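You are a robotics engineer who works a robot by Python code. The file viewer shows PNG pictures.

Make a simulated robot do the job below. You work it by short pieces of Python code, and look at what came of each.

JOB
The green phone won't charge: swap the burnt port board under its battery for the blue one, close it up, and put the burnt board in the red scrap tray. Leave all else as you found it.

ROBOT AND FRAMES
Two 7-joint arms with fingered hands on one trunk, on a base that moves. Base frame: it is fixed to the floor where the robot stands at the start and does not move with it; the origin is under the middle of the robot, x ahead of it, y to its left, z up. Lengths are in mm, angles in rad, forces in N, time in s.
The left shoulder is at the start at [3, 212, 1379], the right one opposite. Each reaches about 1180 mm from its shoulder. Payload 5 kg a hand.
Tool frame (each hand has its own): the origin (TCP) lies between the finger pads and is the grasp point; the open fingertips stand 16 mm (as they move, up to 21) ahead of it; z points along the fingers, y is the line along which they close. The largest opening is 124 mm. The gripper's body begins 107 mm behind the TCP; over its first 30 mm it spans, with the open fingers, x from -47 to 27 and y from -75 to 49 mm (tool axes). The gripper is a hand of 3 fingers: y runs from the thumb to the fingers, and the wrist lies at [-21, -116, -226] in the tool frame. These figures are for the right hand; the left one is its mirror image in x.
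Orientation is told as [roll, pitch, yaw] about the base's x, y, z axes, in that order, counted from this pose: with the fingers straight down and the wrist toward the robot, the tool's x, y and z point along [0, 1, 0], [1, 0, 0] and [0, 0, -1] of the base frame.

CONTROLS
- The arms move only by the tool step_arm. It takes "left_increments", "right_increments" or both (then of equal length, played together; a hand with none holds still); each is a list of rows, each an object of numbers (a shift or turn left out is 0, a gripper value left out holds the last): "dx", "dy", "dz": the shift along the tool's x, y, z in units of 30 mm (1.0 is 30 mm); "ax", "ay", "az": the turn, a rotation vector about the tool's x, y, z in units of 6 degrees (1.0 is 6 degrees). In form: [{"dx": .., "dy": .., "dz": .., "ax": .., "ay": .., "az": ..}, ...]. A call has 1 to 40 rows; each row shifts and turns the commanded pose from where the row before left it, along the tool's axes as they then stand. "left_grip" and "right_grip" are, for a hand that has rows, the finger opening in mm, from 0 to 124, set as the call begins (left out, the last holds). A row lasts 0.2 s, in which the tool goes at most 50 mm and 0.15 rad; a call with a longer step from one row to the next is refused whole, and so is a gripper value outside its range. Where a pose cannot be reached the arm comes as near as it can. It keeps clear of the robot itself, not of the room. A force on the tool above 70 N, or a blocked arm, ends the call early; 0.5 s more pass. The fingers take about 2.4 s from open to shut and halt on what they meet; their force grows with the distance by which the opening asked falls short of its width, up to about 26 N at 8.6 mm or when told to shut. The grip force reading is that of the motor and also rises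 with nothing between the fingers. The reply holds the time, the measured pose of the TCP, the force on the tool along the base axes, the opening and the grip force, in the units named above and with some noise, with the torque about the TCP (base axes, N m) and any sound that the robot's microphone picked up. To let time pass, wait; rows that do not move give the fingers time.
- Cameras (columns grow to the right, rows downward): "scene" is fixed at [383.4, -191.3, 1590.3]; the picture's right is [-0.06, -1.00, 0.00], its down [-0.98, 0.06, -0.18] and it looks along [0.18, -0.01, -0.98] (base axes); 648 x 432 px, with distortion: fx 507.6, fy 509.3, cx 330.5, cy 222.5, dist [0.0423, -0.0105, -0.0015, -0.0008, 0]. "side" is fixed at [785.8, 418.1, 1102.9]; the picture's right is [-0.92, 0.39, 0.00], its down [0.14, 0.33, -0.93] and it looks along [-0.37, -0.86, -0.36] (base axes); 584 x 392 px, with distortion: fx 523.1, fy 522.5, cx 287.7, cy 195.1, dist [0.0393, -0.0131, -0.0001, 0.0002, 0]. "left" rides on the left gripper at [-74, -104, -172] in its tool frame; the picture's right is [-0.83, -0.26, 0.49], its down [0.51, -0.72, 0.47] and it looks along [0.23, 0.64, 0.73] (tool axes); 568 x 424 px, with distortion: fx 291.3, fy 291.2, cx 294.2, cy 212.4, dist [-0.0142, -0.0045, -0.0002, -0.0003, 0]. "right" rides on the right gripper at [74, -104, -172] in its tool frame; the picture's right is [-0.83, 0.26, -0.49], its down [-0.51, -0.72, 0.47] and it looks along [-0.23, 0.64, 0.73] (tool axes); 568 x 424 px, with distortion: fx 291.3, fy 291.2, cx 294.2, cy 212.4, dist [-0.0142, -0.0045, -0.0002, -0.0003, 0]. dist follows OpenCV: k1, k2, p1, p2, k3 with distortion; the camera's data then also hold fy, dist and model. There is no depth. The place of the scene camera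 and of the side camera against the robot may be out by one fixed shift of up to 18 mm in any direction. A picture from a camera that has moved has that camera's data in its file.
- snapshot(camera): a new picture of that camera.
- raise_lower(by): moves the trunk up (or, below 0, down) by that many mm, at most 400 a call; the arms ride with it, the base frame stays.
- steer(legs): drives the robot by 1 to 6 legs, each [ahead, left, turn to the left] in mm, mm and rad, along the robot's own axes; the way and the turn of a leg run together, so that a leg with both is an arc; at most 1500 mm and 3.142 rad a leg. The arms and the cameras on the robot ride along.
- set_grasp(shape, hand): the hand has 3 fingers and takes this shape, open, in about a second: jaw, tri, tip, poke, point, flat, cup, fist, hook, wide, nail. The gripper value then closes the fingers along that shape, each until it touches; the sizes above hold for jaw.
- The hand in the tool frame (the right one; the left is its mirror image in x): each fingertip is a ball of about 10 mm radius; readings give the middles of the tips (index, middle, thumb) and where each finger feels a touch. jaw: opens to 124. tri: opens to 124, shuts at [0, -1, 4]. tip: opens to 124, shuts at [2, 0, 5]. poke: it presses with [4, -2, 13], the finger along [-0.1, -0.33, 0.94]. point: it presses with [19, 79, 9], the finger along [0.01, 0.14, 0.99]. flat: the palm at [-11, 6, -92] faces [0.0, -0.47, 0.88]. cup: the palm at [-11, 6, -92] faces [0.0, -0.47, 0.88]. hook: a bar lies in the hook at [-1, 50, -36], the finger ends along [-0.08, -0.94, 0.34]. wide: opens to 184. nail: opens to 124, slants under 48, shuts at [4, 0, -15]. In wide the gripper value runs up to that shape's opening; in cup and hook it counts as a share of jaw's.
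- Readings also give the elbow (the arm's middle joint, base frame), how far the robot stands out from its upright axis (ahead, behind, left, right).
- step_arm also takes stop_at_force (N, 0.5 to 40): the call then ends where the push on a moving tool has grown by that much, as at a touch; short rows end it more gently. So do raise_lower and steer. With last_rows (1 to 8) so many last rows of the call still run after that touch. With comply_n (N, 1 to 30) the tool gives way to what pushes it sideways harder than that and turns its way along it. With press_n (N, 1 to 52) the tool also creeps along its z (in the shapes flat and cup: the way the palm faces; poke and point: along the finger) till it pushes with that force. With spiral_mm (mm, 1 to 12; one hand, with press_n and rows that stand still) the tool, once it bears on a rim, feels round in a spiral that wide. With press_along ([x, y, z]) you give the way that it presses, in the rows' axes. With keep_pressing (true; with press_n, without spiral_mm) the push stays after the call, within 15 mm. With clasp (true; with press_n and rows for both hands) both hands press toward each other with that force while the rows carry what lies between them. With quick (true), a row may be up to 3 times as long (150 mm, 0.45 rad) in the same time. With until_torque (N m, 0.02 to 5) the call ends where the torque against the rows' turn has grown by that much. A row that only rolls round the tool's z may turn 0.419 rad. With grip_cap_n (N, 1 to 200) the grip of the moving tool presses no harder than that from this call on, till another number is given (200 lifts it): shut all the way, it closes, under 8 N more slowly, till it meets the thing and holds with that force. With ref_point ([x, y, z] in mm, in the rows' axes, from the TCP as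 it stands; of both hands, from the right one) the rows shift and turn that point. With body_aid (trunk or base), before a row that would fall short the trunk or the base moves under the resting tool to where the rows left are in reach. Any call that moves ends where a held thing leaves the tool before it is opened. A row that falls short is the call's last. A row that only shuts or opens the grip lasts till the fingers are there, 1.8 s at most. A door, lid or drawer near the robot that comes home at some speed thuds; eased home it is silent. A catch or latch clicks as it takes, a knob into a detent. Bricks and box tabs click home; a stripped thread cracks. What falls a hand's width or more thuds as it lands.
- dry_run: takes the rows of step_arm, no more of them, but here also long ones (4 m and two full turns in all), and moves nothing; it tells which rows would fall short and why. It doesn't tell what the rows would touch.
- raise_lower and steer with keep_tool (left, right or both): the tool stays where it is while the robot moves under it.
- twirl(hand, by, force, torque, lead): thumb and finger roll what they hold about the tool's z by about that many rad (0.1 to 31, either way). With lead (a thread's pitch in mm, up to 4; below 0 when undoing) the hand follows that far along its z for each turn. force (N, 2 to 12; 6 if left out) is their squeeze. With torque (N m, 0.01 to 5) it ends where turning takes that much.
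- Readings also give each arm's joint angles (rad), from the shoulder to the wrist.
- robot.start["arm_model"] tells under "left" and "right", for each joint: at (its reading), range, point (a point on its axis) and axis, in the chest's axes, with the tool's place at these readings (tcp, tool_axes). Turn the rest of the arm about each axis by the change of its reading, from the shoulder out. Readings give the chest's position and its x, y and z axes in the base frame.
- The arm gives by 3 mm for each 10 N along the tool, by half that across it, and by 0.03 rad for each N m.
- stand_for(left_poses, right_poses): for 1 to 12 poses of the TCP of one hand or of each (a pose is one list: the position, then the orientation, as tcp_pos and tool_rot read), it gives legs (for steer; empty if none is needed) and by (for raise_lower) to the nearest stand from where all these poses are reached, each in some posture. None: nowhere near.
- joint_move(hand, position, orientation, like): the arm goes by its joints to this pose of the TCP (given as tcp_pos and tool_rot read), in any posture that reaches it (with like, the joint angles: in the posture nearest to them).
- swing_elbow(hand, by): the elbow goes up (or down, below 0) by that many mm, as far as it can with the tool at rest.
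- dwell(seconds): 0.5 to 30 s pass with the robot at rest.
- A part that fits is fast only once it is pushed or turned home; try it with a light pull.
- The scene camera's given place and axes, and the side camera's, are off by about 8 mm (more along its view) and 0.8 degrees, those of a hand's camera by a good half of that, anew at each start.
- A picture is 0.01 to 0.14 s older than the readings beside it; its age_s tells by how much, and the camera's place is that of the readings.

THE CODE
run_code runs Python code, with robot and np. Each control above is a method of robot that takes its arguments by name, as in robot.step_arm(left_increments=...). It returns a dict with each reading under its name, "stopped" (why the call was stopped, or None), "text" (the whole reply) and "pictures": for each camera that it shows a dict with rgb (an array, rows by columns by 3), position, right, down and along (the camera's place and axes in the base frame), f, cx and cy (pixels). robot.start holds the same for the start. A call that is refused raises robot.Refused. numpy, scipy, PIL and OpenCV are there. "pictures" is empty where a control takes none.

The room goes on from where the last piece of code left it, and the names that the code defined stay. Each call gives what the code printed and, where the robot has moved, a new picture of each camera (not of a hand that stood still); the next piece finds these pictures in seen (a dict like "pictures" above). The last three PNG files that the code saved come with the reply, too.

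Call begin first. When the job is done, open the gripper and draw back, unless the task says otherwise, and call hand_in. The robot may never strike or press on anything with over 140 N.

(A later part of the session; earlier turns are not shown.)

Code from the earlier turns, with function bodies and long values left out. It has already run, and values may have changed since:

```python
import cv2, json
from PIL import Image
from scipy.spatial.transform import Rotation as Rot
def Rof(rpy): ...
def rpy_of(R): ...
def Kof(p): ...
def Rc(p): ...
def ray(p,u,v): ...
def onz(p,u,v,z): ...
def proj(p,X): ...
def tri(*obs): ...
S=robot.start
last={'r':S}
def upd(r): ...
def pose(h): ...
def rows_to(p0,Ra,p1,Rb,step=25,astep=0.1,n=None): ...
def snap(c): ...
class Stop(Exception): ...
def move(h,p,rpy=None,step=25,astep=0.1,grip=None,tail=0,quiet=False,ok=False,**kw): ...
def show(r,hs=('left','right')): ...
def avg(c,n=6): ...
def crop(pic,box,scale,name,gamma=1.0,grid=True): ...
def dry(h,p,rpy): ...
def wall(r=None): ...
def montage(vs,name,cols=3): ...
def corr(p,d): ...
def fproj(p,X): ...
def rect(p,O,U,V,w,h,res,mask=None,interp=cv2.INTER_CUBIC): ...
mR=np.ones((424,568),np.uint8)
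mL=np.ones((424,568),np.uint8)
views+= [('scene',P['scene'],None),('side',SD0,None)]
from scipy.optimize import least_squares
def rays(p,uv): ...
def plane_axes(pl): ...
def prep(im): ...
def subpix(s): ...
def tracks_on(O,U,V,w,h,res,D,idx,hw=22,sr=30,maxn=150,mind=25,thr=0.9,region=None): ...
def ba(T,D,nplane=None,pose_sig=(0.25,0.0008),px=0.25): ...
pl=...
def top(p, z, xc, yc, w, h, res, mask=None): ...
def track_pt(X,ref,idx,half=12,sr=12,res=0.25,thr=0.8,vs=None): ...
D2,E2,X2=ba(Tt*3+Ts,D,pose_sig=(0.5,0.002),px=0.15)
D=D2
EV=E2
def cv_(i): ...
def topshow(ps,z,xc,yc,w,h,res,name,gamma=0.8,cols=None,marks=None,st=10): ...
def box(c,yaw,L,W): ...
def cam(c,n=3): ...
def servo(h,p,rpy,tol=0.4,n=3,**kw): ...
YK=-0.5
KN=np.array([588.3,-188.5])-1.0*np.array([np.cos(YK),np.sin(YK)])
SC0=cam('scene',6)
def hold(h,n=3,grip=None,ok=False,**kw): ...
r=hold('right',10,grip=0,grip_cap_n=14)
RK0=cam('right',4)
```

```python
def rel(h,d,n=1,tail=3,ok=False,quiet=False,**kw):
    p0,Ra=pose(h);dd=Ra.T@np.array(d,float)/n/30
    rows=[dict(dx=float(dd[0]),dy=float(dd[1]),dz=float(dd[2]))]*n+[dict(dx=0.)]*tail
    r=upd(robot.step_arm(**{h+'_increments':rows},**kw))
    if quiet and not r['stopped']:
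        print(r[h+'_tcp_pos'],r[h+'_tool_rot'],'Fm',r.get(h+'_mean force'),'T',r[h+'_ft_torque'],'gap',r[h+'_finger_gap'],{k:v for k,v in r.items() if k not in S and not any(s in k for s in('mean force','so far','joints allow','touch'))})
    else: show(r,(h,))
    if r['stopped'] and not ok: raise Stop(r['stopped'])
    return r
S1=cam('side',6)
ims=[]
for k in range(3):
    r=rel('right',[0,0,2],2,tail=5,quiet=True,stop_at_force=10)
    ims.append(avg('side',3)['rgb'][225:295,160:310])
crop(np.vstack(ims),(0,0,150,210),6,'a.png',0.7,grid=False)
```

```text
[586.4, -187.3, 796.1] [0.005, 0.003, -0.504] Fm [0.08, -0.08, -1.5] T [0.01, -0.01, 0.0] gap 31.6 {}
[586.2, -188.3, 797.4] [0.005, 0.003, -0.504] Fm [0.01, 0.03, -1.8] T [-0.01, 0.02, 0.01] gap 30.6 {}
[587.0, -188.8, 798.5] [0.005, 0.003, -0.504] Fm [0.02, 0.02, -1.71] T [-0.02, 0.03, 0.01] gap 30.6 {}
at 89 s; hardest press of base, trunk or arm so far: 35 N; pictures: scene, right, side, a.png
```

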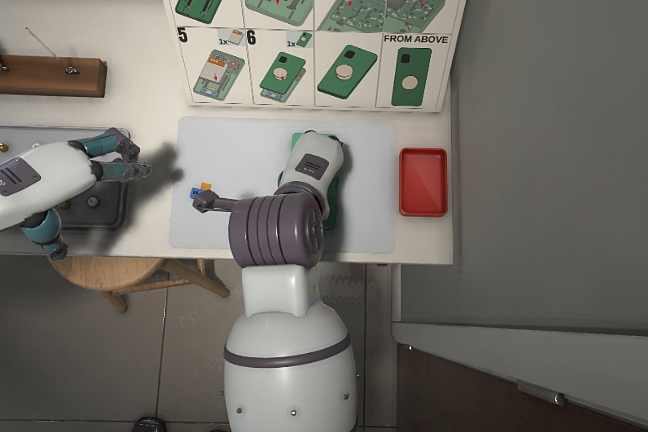

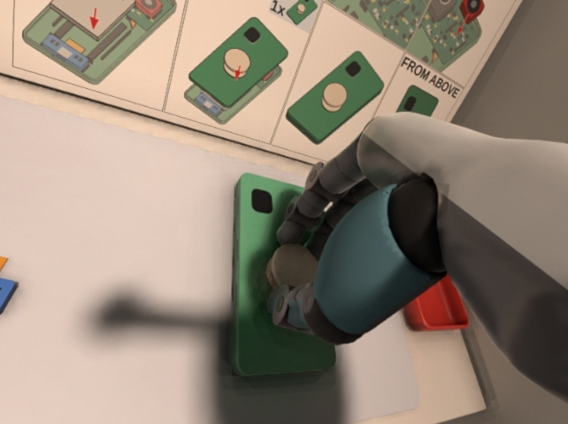

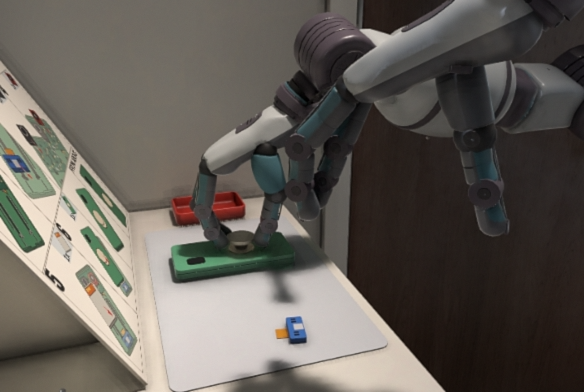

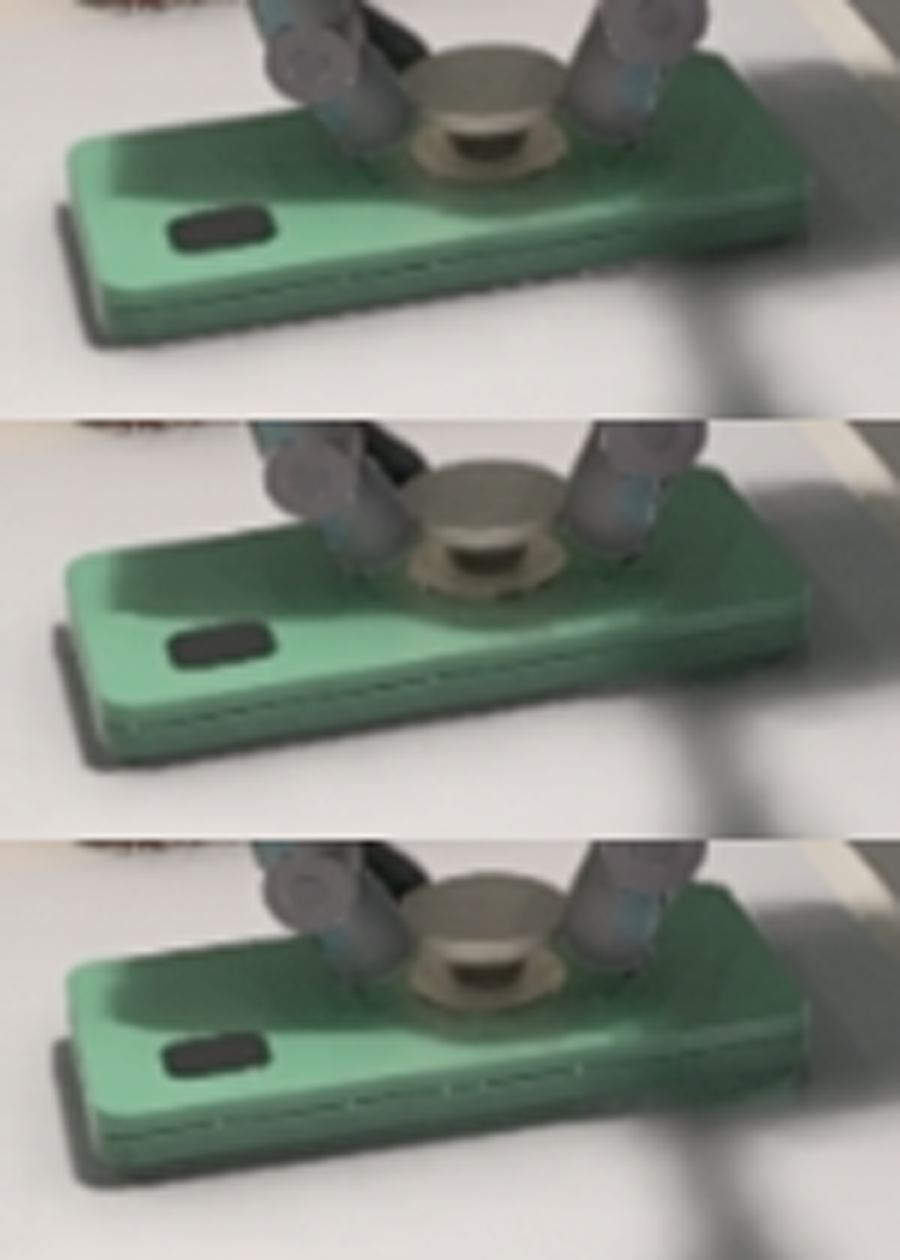

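```python
r=rel('right',[0,0,-5],5,tail=4,quiet=True,stop_at_force=5,ok=True)
r=upd(robot.set_grasp(shape='tip',hand='left'));print(r['left_fingertips'])
for g in (90,70,60):
    r=hold('left',7,grip=g)
r=hold('left',7,grip=72)
crop(avg('side',2),(280,0,584,260),4,'a.png',0.6)
crop(avg('scene',2),(0,100,330,330),4,'b.png',0.7)
```

```text
[587.6, -188.4, 794.1] [0.005, 0.003, -0.504] Fm [0.04, 0.03, -1.31] T [0.02, -0.02, 0.02] gap 30.8 {}
[[0.2, 71.6, 2.8], [12.7, -3.6, -54.6], [0.5, -71.3, 1.6]]
t 94.0 stopped: None
  left pos [539.9, 81.1, 929.6] rot [-0.004, 0.0, -0.749] F [-0.2, 0.8, 0.3] T [0.0, 0.0, 0.02] gap 87.9 gf 0.1 elb [354.5, 583.5, 1029.0]
  * left_mean force [0.09, 0.1, 0.01]
  * right_mean force [-0.06, 0.08, -1.74]
  * right_touch [[7.7, 18.2, 3.8], [-10.4, 17.7, 3.9], [0.2, -17.1, 3.9]]
  tips [[-0.9, 54.7, 4.8], [13.1, -4.1, -55.2], [0.2, -55.5, 3.5]]
t 96.2 stopped: None
  left pos [539.9, 81.1, 929.6] rot [-0.004, 0.0, -0.749] F [-1.3, -0.4, -0.3] T [0.03, 0.01, 0.01] gap 68.7 gf 0.0 elb [354.5, 583.5, 1029.0]
  * left_mean force [0.23, 0.02, -0.03]
  * right_mean force [0.07, 0.0, -1.69]
  * right_touch [[8.4, 17.9, 4.5], [-9.3, 18.4, 4.5], [-0.1, -16.0, 4.1]]
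  tips [[0.5, 45.5, 4.4], [12.6, -3.7, -57.1], [-0.1, -46.0, 4.5]]
t 98.2 stopped: None
  left pos [539.8, 81.1, 929.6] rot [-0.004, 0.0, -0.749] F [-0.1, -0.2, 1.0] T [0.02, 0.04, -0.02] gap 59.7 gf 0.1 elb [354.5, 583.5, 1029.0]
  * left_mean force [-0.15, -0.1, 0.05]
  * right_mean force [-0.06, 0.24, -1.62]
  * right_touch [[8.4, 19.6, 4.1], [-8.3, 17.8, 3.6], [1.4, -16.7, 3.1]]
  tips [[0.1, 40.1, 5.1], [12.6, -3.7, -57.1], [0.2, -41.2, 4.9]]
t 100.2 stopped: None
  left pos [539.8, 81.1, 929.6] rot [-0.004, 0.0, -0.749] F [0.2, 0.2, -0.5] T [0.03, -0.03, 0.01] gap 69.8 gf 0.1 elb [354.5, 583.5, 1029.0]
  * left_mean force [0.12, 0.07, 0.25]
  * right_mean force [0.08, 0.08, -1.82]
  * right_touch [[7.9, 18.2, 3.4], [-10.7, 17.2, 4.4], [-0.6, -17.4, 3.2]]
  tips [[0.5, 44.2, 4.8], [12.6, -3.7, -57.1], [0.0, -48.1, 4.2]]
at 100 s; hardest press of base, trunk or arm so far: 35 N; pictures: scene, right, left, side, a.png, b.png
```

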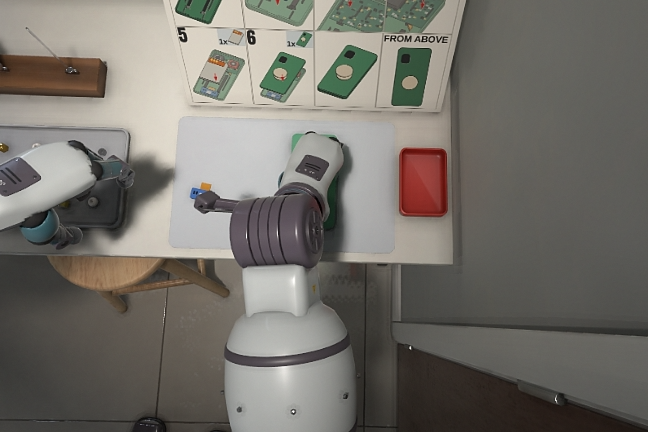

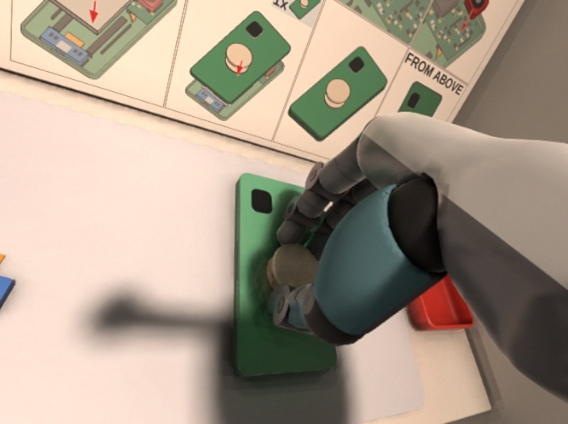

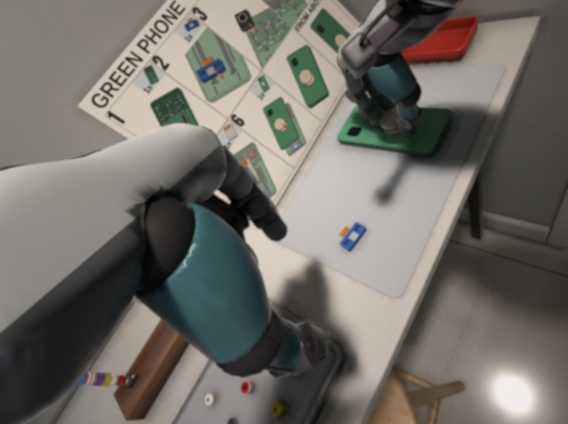

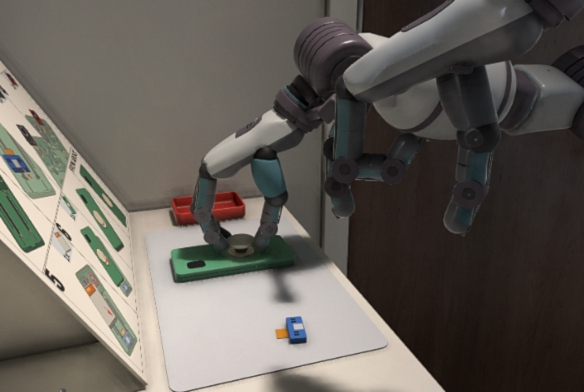

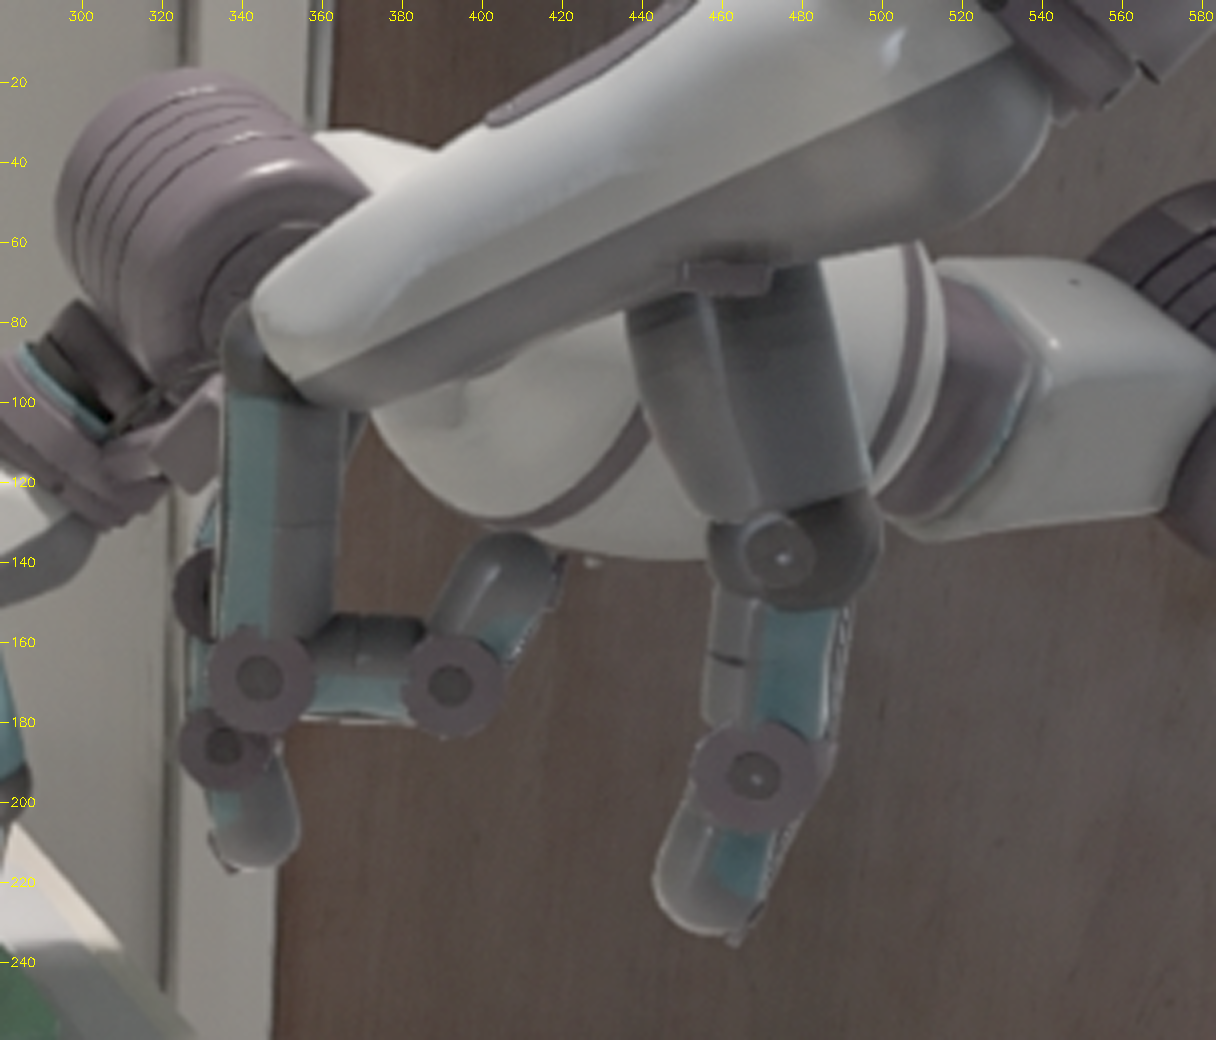

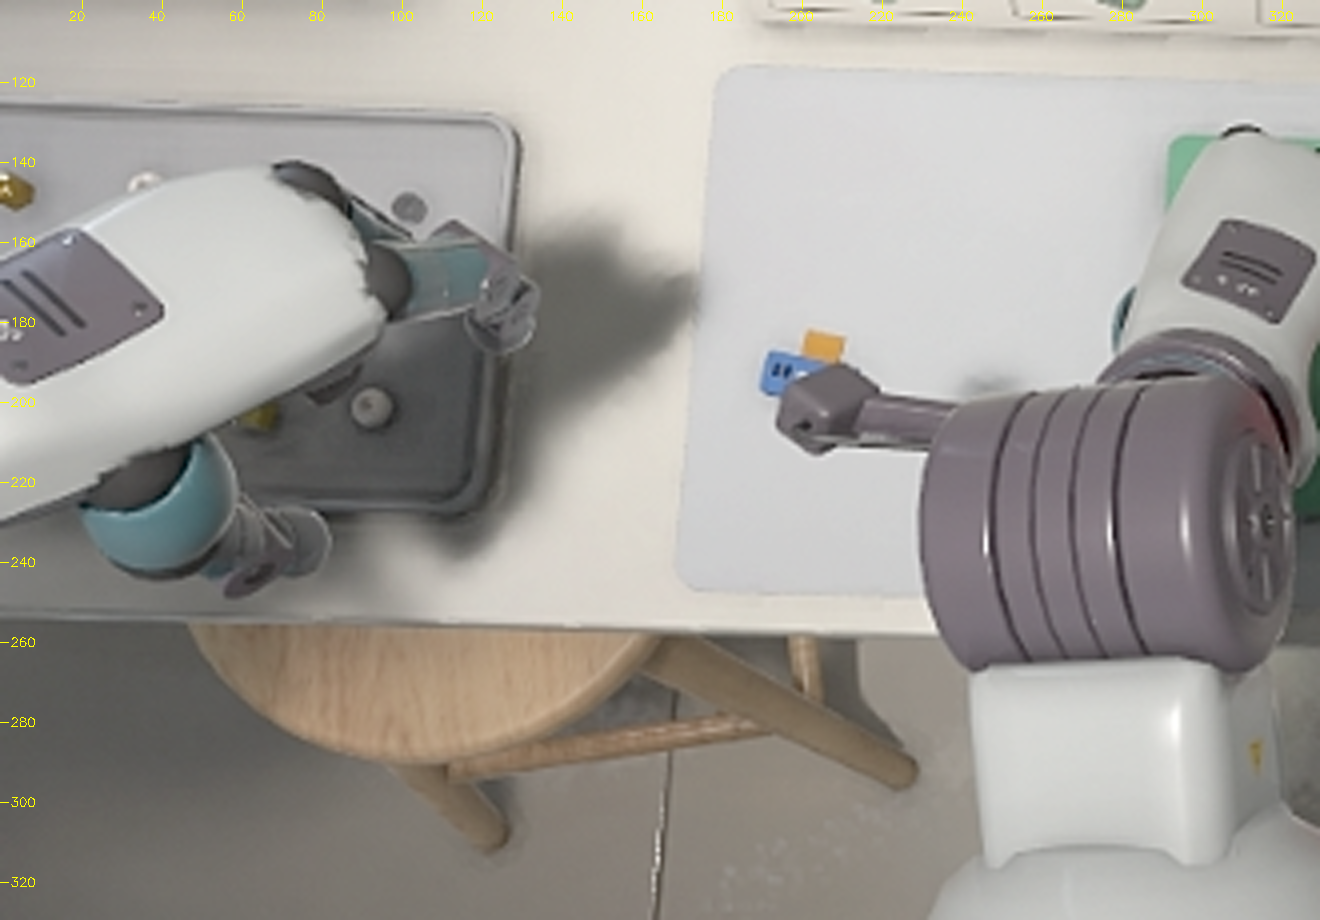

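```python
for nm,uv,z in [('mat nl',(171,247),762),('mat nr',(394,253),762),('mat fl',(179,117),762),('mat fr',(395,124),762),('tray nl',(399.5,216),780),('tray nr',(447,217),780),('tray fl',(400,148),780),('tray fr',(447,148.5),780),('table edge',(300,261),761),('table edge',(100,256),761),('bead tray',(125,225),770),('bead tray',(130,130),770),('sheet base',(300,108),763)]:
    print(nm,onz(SC0,*uv,z))
r=rel('right',[0,0,-2.0],4,tail=4,quiet=True,stop_at_force=5,ok=True)
r=hold('right',8,grip=52)
p=cam('right',4)
topshow([p],792,590,-188,70,70,0.1,'a.png',marks=[[np.array([587.3,-188])+19.2*np.array([np.cos(a),np.sin(a)]) for a in np.linspace(0,6.28,40)]])
```

```text
mat nl [507.1   41.41 762.  ]
mat nr [ 474.11 -312.4   762.  ]
mat fl [724.25  25.58 762.  ]
mat fr [ 689.8  -333.27  762.  ]
tray nl [ 530.02 -323.81  780.  ]
tray nr [ 523.46 -398.65  780.  ]
tray fl [ 641.68 -334.75  780.  ]
tray fr [ 635.76 -410.7   780.  ]
table edge [ 471.35 -161.72  761.  ]
table edge [500.26 152.31 761.  ]
bead tray [545.63 110.45 770.  ]
bead tray [702.94 102.9  770.  ]
sheet base [ 727.68 -176.26  763.  ]
[587.4, -187.4, 793.5] [0.005, 0.003, -0.504] Fm [1.83, -0.54, 1.85] T [0.02, 0.01, 0.01] gap 30.5 {}
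t 105.0 stopped: None
  right pos [587.4, -187.4, 793.6] rot [0.005, 0.003, -0.504] F [-0.8, -0.4, -0.2] T [-0.05, -0.02, 0.01] gap 51.2 gf 0.1 elb [38.5, -146.5, 948.4]
  * left_mean force [0.12, 0.03, 0.0]
  * right_mean force [0.35, -0.17, 0.29]
  tips [[11.3, 36.8, 5.0], [-12.3, 36.4, 4.1], [-0.3, -35.8, 2.5]]
at 105 s; hardest press of base, trunk or arm so far: 35 N; pictures: scene, right, side, a.png
```

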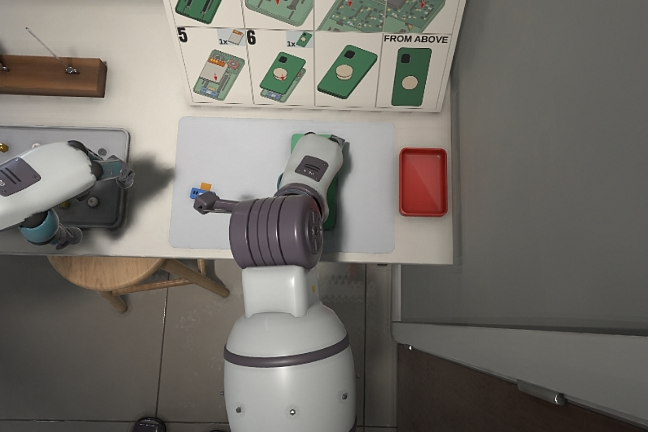

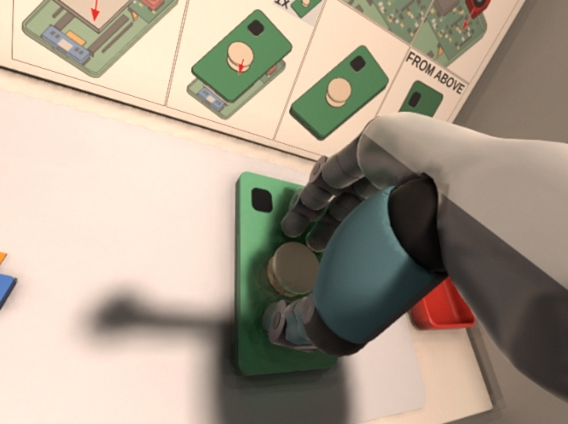

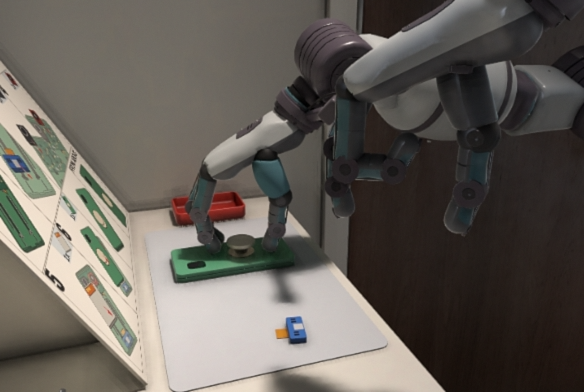

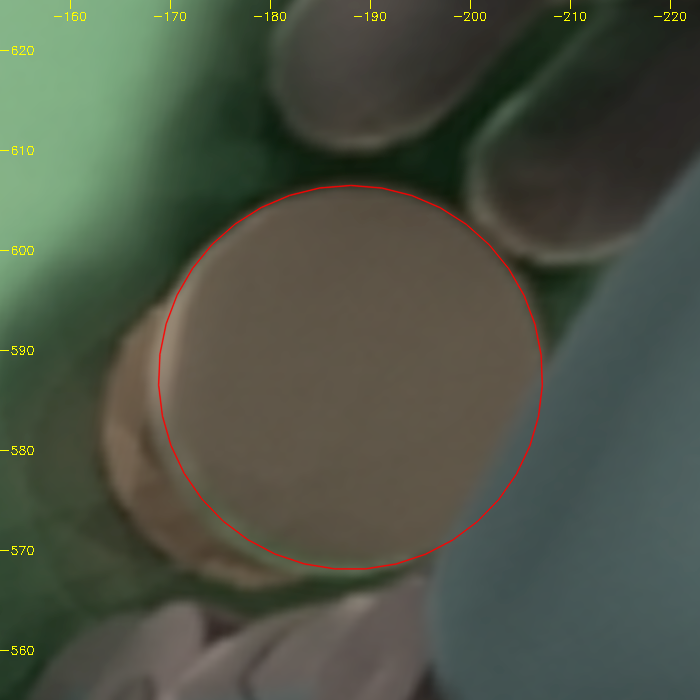

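```python
YK=-0.785
KN=np.array([587.2,-188.4])-0.7*np.array([np.cos(YK),np.sin(YK)])
r=move('right',[KN[0],KN[1],795],[0,0,YK],astep=0.05,tail=2)
r=servo('right',[KN[0],KN[1],794],[0,0,YK],n=2)
for k in range(5):
    r=rel('right',[0,0,-1],1,tail=4,quiet=True,stop_at_force=4,ok=True)
    if r['stopped'] or r['right_mean force'][2]>0.8 or r['right_tcp_pos'][2]<790: break
print(r['right_fingertips'])
```

```text
t 106.7 stopped: None
  right pos [586.3, -187.0, 793.0] rot [0.001, 0.0, -0.78] F [0.0, -0.1, 0.0] T [0.0, 0.0, -0.01] gap 51.3 gf 0.1 elb [53.4, -104.5, 935.2]
  * left_mean force [-0.25, -0.34, -0.09]
  * right_mean force [0.39, 0.3, 0.26]
t 108.1 stopped: None
  right pos [587.1, -188.2, 794.6] rot [0.001, 0.001, -0.782] F [-0.3, -0.2, -0.6] T [-0.02, 0.01, 0.02] gap 51.3 gf 0.2 elb [56.0, -105.1, 938.1]
  * left_mean force [0.17, 0.31, -0.13]
  * right_mean force [0.06, 0.01, -0.3]
[587.1, -188.4, 793.0] [0.001, 0.001, -0.782] Fm [-0.31, 0.07, -0.01] T [0.02, 0.0, 0.0] gap 51.3 {}
[587.1, -188.4, 793.1] [0.001, 0.001, -0.782] Fm [-0.03, -0.25, 0.03] T [-0.01, -0.02, 0.01] gap 51.3 {}
[587.4, -189.2, 790.3] [0.001, 0.001, -0.782] Fm [-0.15, 0.12, 0.07] T [-0.01, 0.01, -0.01] gap 51.3 {}
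[587.3, -187.3, 791.1] [0.001, 0.001, -0.782] Fm [0.18, -0.33, 0.92] T [0.0, 0.03, -0.01] gap 51.9 {}
[[11.3, 36.8, 5.0], [-11.9, 35.0, 5.2], [-0.3, -35.8, 2.5]]
at 113 s; hardest press of base, trunk or arm so far: 35 N; pictures: scene, right, side
```

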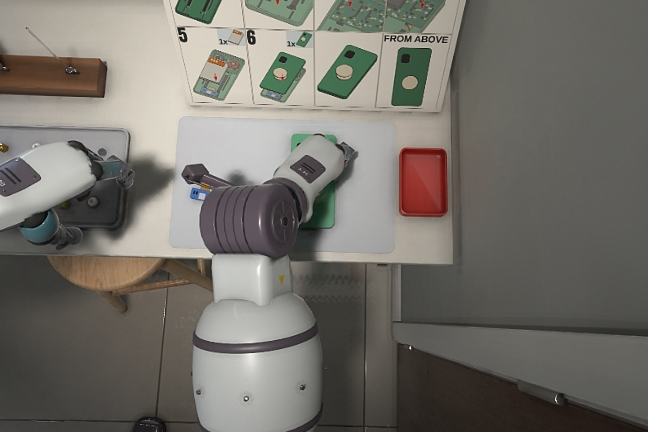

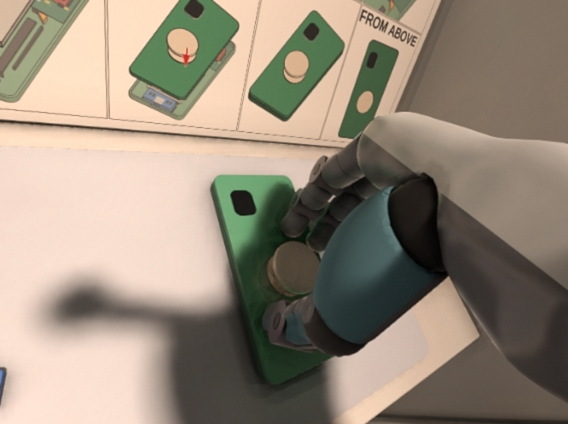

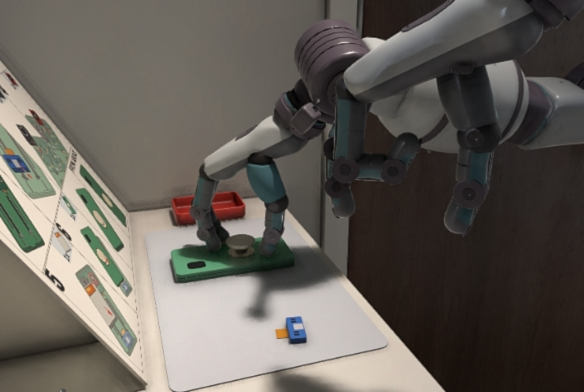

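```python
r=hold('right',5,grip=42)
r=hold('right',10,grip=0,grip_cap_n=26)
RK1=cam('right',4)
r=rel('right',[0,0,15],6,tail=4)
RK2=cam('right',4)
crop(avg('side',3),(160,180,320,300),7,'a.png',0.7)
crop(np.hstack([RK1['rgb'][160:400,190:350],RK2['rgb'][160:400,190:350]]),(0,0,320,240),4,'b.png',0.7,grid=False)
```

```text
t 114.1 stopped: stopped in row 4 (right hand): the held thing left the tool; the commanded pose is now the measured one
  right pos [587.9, -187.6, 790.4] rot [0.001, 0.001, -0.782] F [0.1, 0.1, 0.3] T [-0.01, 0.01, -0.02] gap 38.0 gf 13.5 elb [57.6, -104.9, 934.3]
  * left_mean force [0.02, 0.24, 0.13]
  * right_mean force [0.36, 0.23, 0.98]
  * right_touch [[7.5, 20.4, 0.6], [-8.3, 18.5, 1.3], [-0.7, -15.5, 0.6]]
  * stopped in row 4 (right hand) the held thing left the tool; the commanded pose is now the measured one
  tips [[12.0, 27.2, 3.8], [-12.7, 25.8, 3.0], [0.7, -23.6, 2.4]]
Traceback (most recent call last):
  File "code28", line 2, in <module>
    r=hold('right',5,grip=42)
  File "code23", line 7, in hold
    if r['stopped'] and not ok: raise Stop(r['stopped'])
                                ^^^^^^^^^^^^^^^^^^^^^^^^
Stop: stopped in row 4 (right hand): the held thing left the tool; the commanded pose is now the measured one
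at 114 s; hardest press of base, trunk or arm so far: 35 N; pictures: scene, right, side
```

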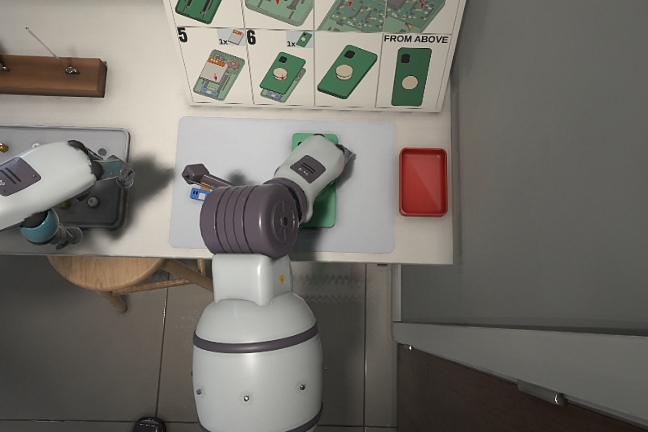

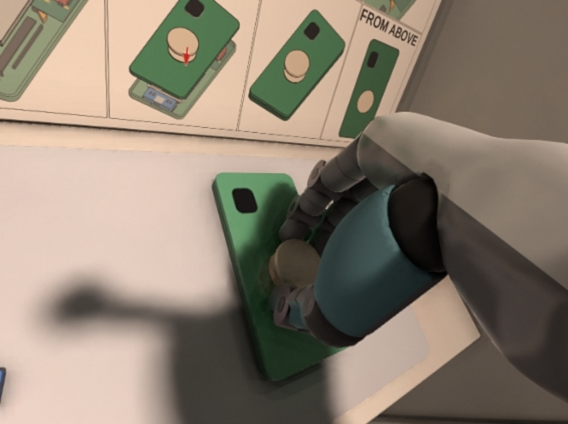

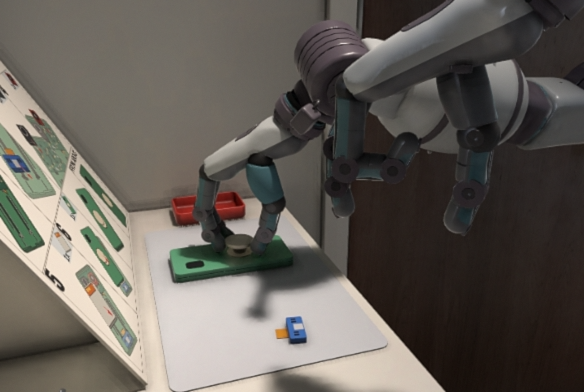

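```python
r=hold('right',10,grip=0,grip_cap_n=26)
RK1=cam('right',4)
r=rel('right',[0,0,15],6,tail=4)
print(r['right_fingertips'])
RK2=cam('right',4)
crop(avg('side',3),(160,180,320,300),7,'a.png',0.7)
crop(np.hstack([RK1['rgb'][160:400,190:350],RK2['rgb'][160:400,190:350]]),(0,0,320,240),4,'b.png',0.7,grid=False)
```

```text
t 117.3 stopped: None
  right pos [592.4, -190.1, 804.4] rot [0.005, -0.007, -0.782] F [-0.1, 0.6, -2.7] T [-0.04, 0.04, -0.02] gap 30.5 gf 26.0 elb [59.5, -108.6, 939.0]
  * left_mean force [0.02, -0.11, 0.14]
  * right_mean force [0.33, -0.15, -0.21]
  * right_touch [[9.3, 19.8, 2.7], [-10.1, 19.3, 1.6], [0.5, -16.8, 2.3]]
  tips [[11.6, 25.3, 5.4], [-12.6, 25.4, 3.4], [1.5, -22.7, 3.1]]
t 120.3 stopped: None
  right pos [589.6, -189.0, 812.4] rot [0.005, -0.007, -0.782] F [0.0, -0.3, -2.8] T [0.02, 0.0, -0.01] gap 30.5 gf 26.1 elb [57.3, -108.5, 941.5]
  * left_mean force [0.11, 0.02, -0.04]
  * right_mean force [-0.07, -0.01, -1.77]
  * right_touch [[9.2, 20.0, 4.0], [-9.9, 19.2, 1.8], [0.6, -17.2, 1.9]]
[[11.6, 25.3, 5.4], [-12.4, 24.0, 3.9], [1.5, -22.7, 3.1]]
at 120 s; hardest press of base, trunk or arm so far: 35 N; pictures: scene, right, side, a.png, b.png
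```

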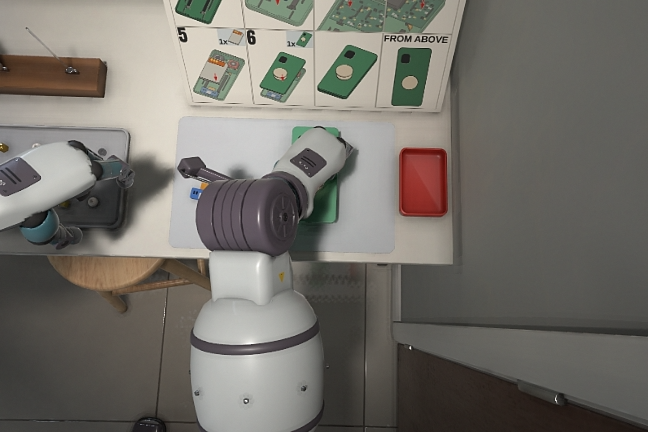

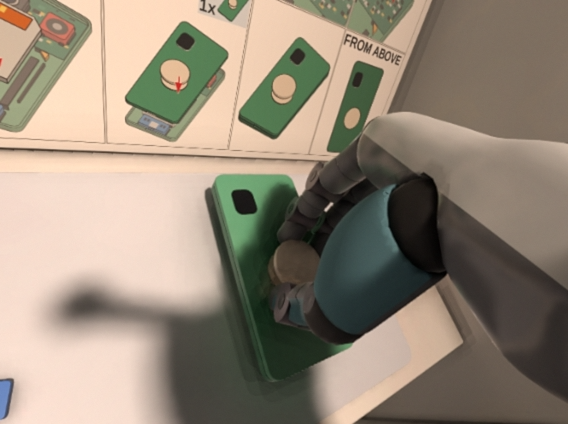

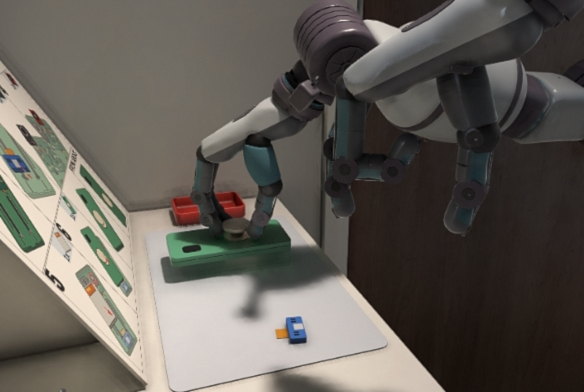

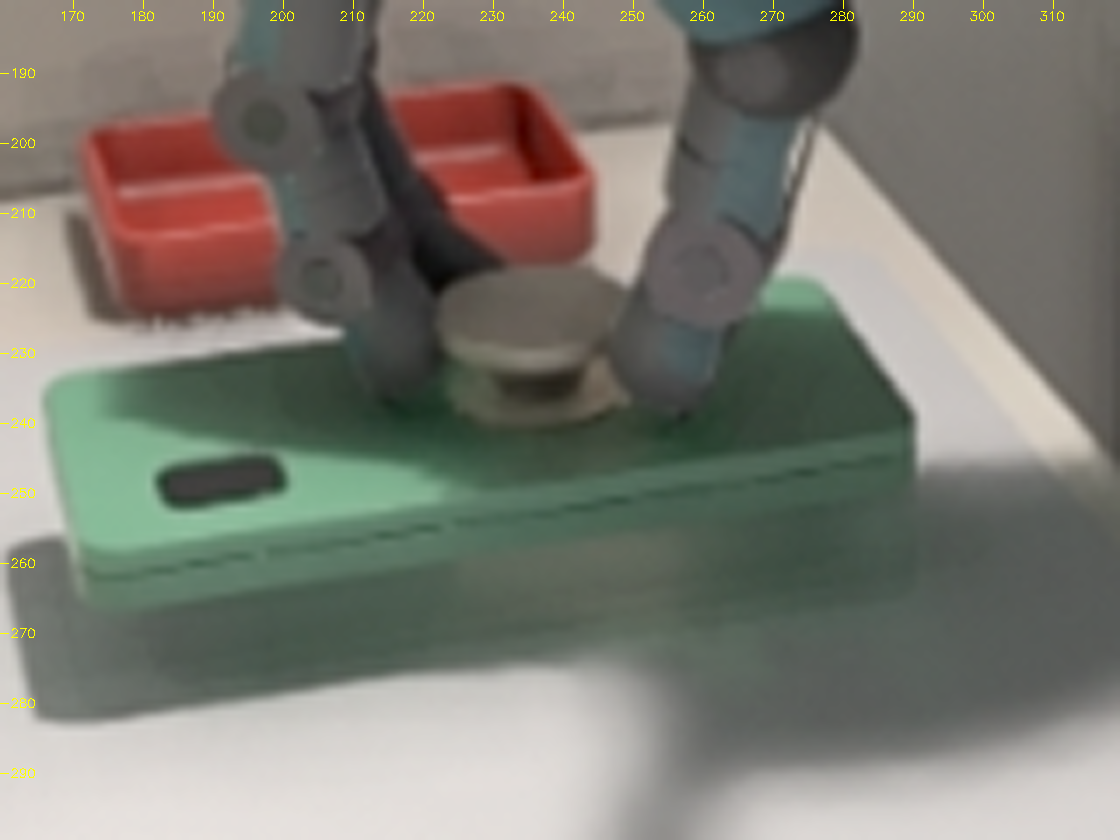

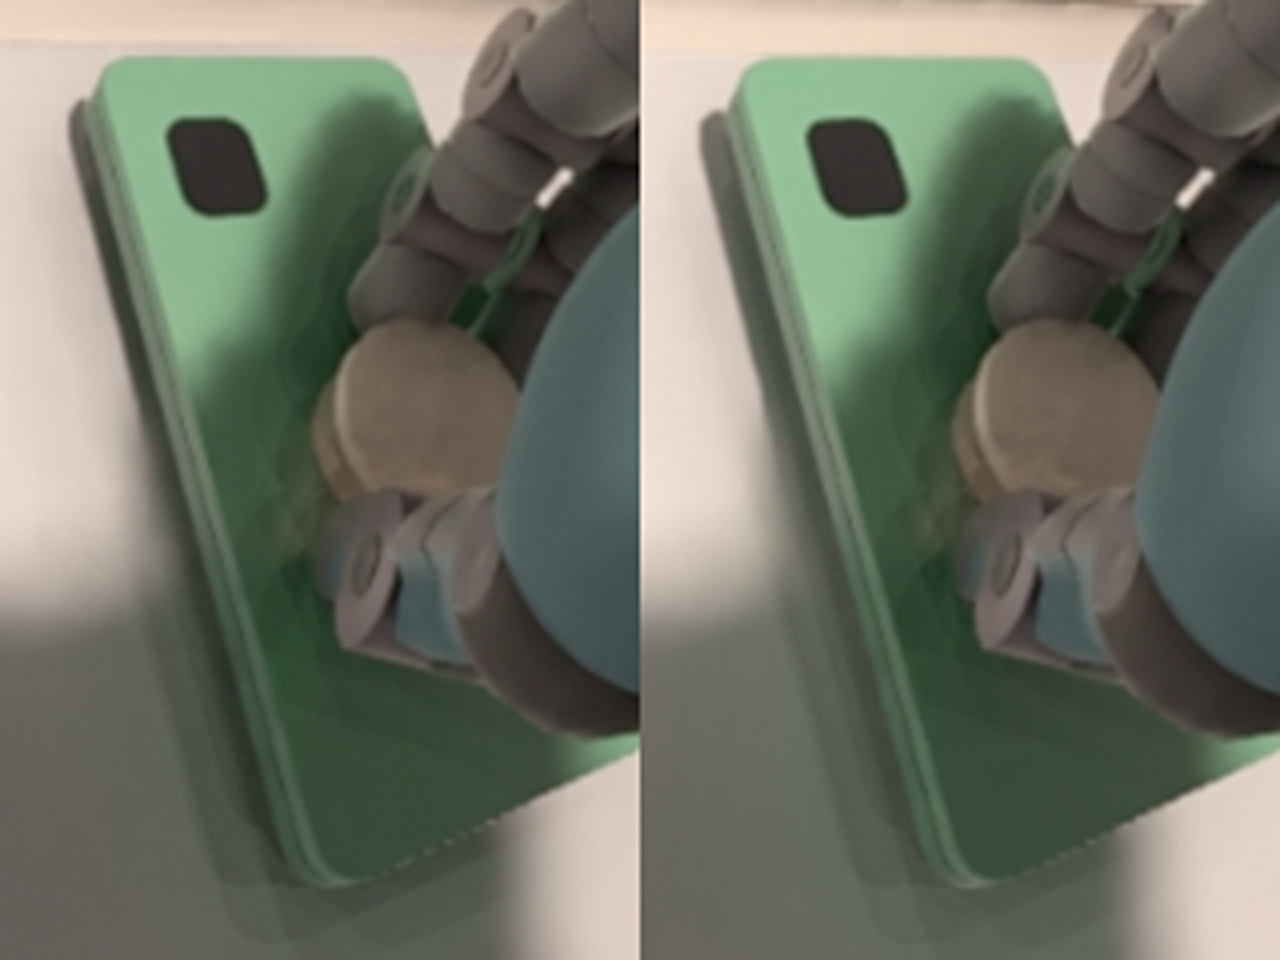

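```python
# reference picture of the sheet, built from calibrated views
Os,Us,Vs=plane_axes(least_squares(lambda a:X2[15:,0]-(a[0]+a[1]*X2[15:,1]+a[2]*(X2[15:,2]-765)),pl,loss='cauchy',f_scale=.3).x)
acc=0;wt=0
for i in list(range(18)):
    im,m=rect(cv_(i),Os,Us,Vs,430,320,0.5,views[i][2])
    w=cv2.GaussianBlur(cv2.erode(m,np.ones((13,13),np.uint8)).astype(np.float32),(0,0),3)*m*(1 if i<9 else 0.03)
    g=np.log(im.astype(np.float32).mean(2)+10); 
    bg=cv2.GaussianBlur(g*m,(0,0),60)/(cv2.GaussianBlur(m.astype(np.float32),(0,0),60)+1e-6)
    acc=acc+w*(g-np.percentile(g[m>0],85));wt=wt+w
REF=cv2.GaussianBlur((acc/(wt+1e-6)).astype(np.float32),(0,0),2.0);REFM=cv2.erode((wt>0.02).astype(np.uint8),np.ones((49,49),np.uint8),borderValue=0)
REFM[-60:]=0;REFM[:,:40]=0
FP=cv2.goodFeaturesToTrack(REF,250,0.04,24,mask=REFM,blockSize=15).reshape(-1,2).astype(int)
mR2=mR.copy();cv2.fillPoly(mR2,[np.array([(300,165),(265,235),(255,330),(330,350),(330,200)])],0)
mL2=mL.copy();cv2.fillPoly(mL2,[np.array([(285,180),(320,240),(335,340),(260,350),(250,200)])],0)
def reg(p,c,mask=None,sig=(0.8,0.002),verbose=True):
    mask=mask if mask is not None else {'right':mR2,'left':mL2}.get(c)
    im,m=rect(p,Os,Us,Vs,430,320,0.5,mask);G=prep(im);hw=22;sr=14
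    M=cv2.erode(m,np.ones((2*hw+5,2*hw+5),np.uint8),borderValue=0);Xs=[];uv=[]
    for x,y in FP:
        if not M[y,x]: continue
        x0=max(0,x-hw-sr);y0=max(0,y-hw-sr)
        b=subpix(cv2.matchTemplate(G[y0:y+hw+sr+1,x0:x+hw+sr+1],REF[y-hw:y+hw+1,x-hw:x+hw+1],cv2.TM_CCOEFF_NORMED))
        if b is None or b[2]<0.92: continue
        Xs.append(Os+x*.5*Us+y*.5*Vs);uv.append(fproj(p,(Os+(b[0]+x0+hw)*.5*Us+(b[1]+y0+hw)*.5*Vs)[None])[0])
    if len(Xs)<5:
        if verbose: print('reg: too few',len(Xs))
        return p
    Xs=np.array(Xs);uv=np.array(uv);s=np.array([sig[0]]*3+[sig[1]]*3)
    f=least_squares(lambda e:np.r_[((fproj(corr(p,e*s),Xs)-uv)/0.15).ravel(),e],np.zeros(6),loss='soft_l1',f_scale=2)
    q=corr(p,f.x*s)
    if verbose:
        Xt=p['position']+Rc(p)@np.array([0,50,215.]);Xq=q['position']+Rc(q)@np.array([0,50,215.])
        print('reg n',len(Xs),'med px %.2f'%(np.median(abs(f.fun[:-6]))*.15),'shift near TCP',Xq-Xt,'rot mrad',Rc(p)@(f.x*s)[3:]*1000)
    return q
for k in range(3):
    r=upd(robot.dwell(seconds=1.0));print(r['right_tcp_pos'],r['right_tool_rot'],r['right_joint angles'],r['chest position']);reg(cam('right',2),'right')
for k in range(4):
    r=rel('right',[0,0,0.5*(-1)**k],1,tail=3,quiet=True);print(r['right_joint angles'],r['chest position']);q=reg(cam('right',2),'right');print('   true cam',q['position'])
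```

```text
[589.7, -189.1, 812.5] [0.005, -0.007, -0.782] [0.353, 0.265, -0.208, 1.693, -0.122, -1.386, 0.745] [-18.1, 255.4, 1382.5]
reg n 18 med px 0.03 shift near TCP [-0.09  0.22  0.18] rot mrad [-0.75 -0.06 -0.65]
[589.7, -189.1, 812.5] [0.005, -0.007, -0.782] [0.353, 0.265, -0.208, 1.693, -0.122, -1.386, 0.745] [-18.1, 255.4, 1382.5]
reg n 18 med px 0.03 shift near TCP [-0.09  0.23  0.21] rot mrad [-0.73 -0.1  -0.64]
[589.7, -189.1, 812.5] [0.005, -0.007, -0.782] [0.353, 0.265, -0.208, 1.693, -0.122, -1.386, 0.745] [-18.1, 255.4, 1382.5]
reg n 18 med px 0.03 shift near TCP [-0.08  0.23  0.19] rot mrad [-0.71 -0.12 -0.62]
[589.7, -189.1, 812.5] [0.005, -0.007, -0.782] Fm [0.14, -0.09, -1.58] T [-0.03, 0.03, -0.01] gap 30.5 {}
[0.353, 0.265, -0.208, 1.693, -0.122, -1.386, 0.745] [-18.1, 255.4, 1382.5]
reg n 18 med px 0.03 shift near TCP [-0.09  0.23  0.2 ] rot mrad [-0.72 -0.08 -0.63]
   true cam [564.62 -65.41 980.38]
[589.7, -189.1, 812.5] [0.005, -0.007, -0.782] Fm [0.36, -0.23, -1.97] T [0.0, 0.04, -0.01] gap 30.5 {}
[0.353, 0.265, -0.208, 1.693, -0.122, -1.386, 0.745] [-18.1, 255.4, 1382.5]
reg n 18 med px 0.03 shift near TCP [-0.08  0.23  0.19] rot mrad [-0.74 -0.1  -0.65]
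   true cam [564.63 -65.41 980.37]
[589.7, -189.1, 812.5] [0.005, -0.007, -0.782] Fm [-0.04, 0.18, -1.85] T [-0.01, 0.02, -0.01] gap 30.5 {}
[0.353, 0.265, -0.208, 1.693, -0.122, -1.386, 0.745] [-18.1, 255.4, 1382.5]
reg n 18 med px 0.03 shift near TCP [-0.07  0.22  0.18] rot mrad [-0.73 -0.11 -0.64]
   true cam [564.63 -65.42 980.37]
[589.7, -189.1, 812.5] [0.005, -0.007, -0.782] Fm [0.19, -0.04, -1.83] T [-0.01, 0.04, 0.0] gap 30.2 {}
[0.353, 0.265, -0.208, 1.693, -0.122, -1.386, 0.745] [-18.1, 255.4, 1382.5]
reg n 18 med px 0.03 shift near TCP [-0.09  0.24  0.19] rot mrad [-0.74 -0.11 -0.63]
   true cam [564.62 -65.4  980.36]
at 127 s; hardest press of base, trunk or arm so far: 35 N; pictures: scene, side
```

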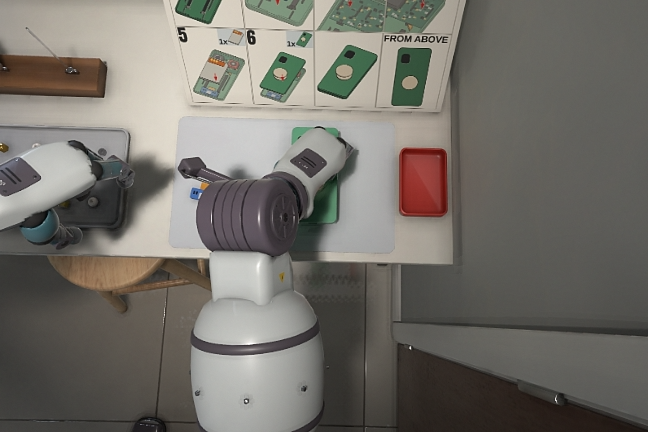

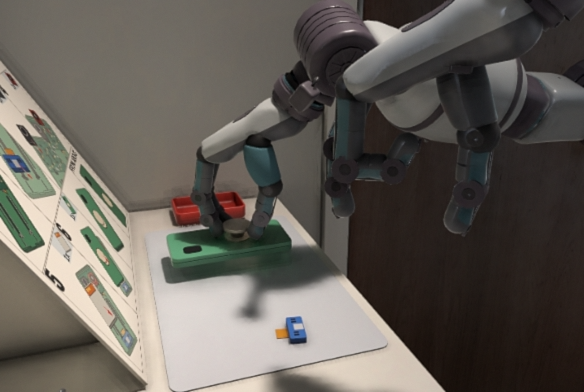

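```python
r=move('right',[575,-168,812],[0,0,-0.2],step=8,astep=0.05,tail=3);print(wall())
def RH(phi,al):
    u=np.array([np.cos(phi),np.sin(phi),0]);v=np.array([-u[1],u[0],0]);zz=np.array([0,0,1.])
    return np.array([np.cos(al)*u-np.sin(al)*zz,-v,-(np.sin(al)*u+np.cos(al)*zz)]).T
def dryR(h,p,R):
    p0,Ra=pose(h)
    rows=rows_to(p0,Ra,np.array(p,float),R,50,0.15)
    return robot.dry_run(**{h+'_increments':rows})['text']
phi=0.5;u=np.array([np.cos(phi),np.sin(phi),0])
for al in (0.45,0.56,0.65):
    print(al,dryR('left',np.array([575,-168,779])+55*u,RH(phi,al)))
```

```text
t 130.1 stopped: None
  right pos [577.1, -168.8, 812.5] rot [-0.001, 0.001, -0.203] F [0.5, -0.4, -1.8] T [-0.02, 0.06, -0.04] gap 30.2 gf 25.8 elb [24.1, -179.2, 961.2]
  * left_mean force [0.04, 0.16, -0.18]
  * right_mean force [-0.14, 0.46, -1.39]
  * right_touch [[8.9, 19.6, 4.4], [-9.8, 19.1, 2.1], [-0.1, -16.8, 2.2]]
87.969
0.45 every row is in reach
left fingertips at the last pose, as now bent (base frame): [[643.0, -182.0, 774.0], [653.0, -121.0, 824.0], [599.0, -101.0, 775.0]]
0.56 every row is in reach
left fingertips at the last pose, as now bent (base frame): [[642.0, -182.0, 774.0], [657.0, -118.0, 820.0], [599.0, -101.0, 775.0]]
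0.65 every row is in reach
left fingertips at the last pose, as now bent (base frame): [[642.0, -183.0, 775.0], [660.0, -117.0, 816.0], [598.0, -102.0, 775.0]]
at 130 s; hardest press of base, trunk or arm so far: 35 N; pictures: scene, right, side
```

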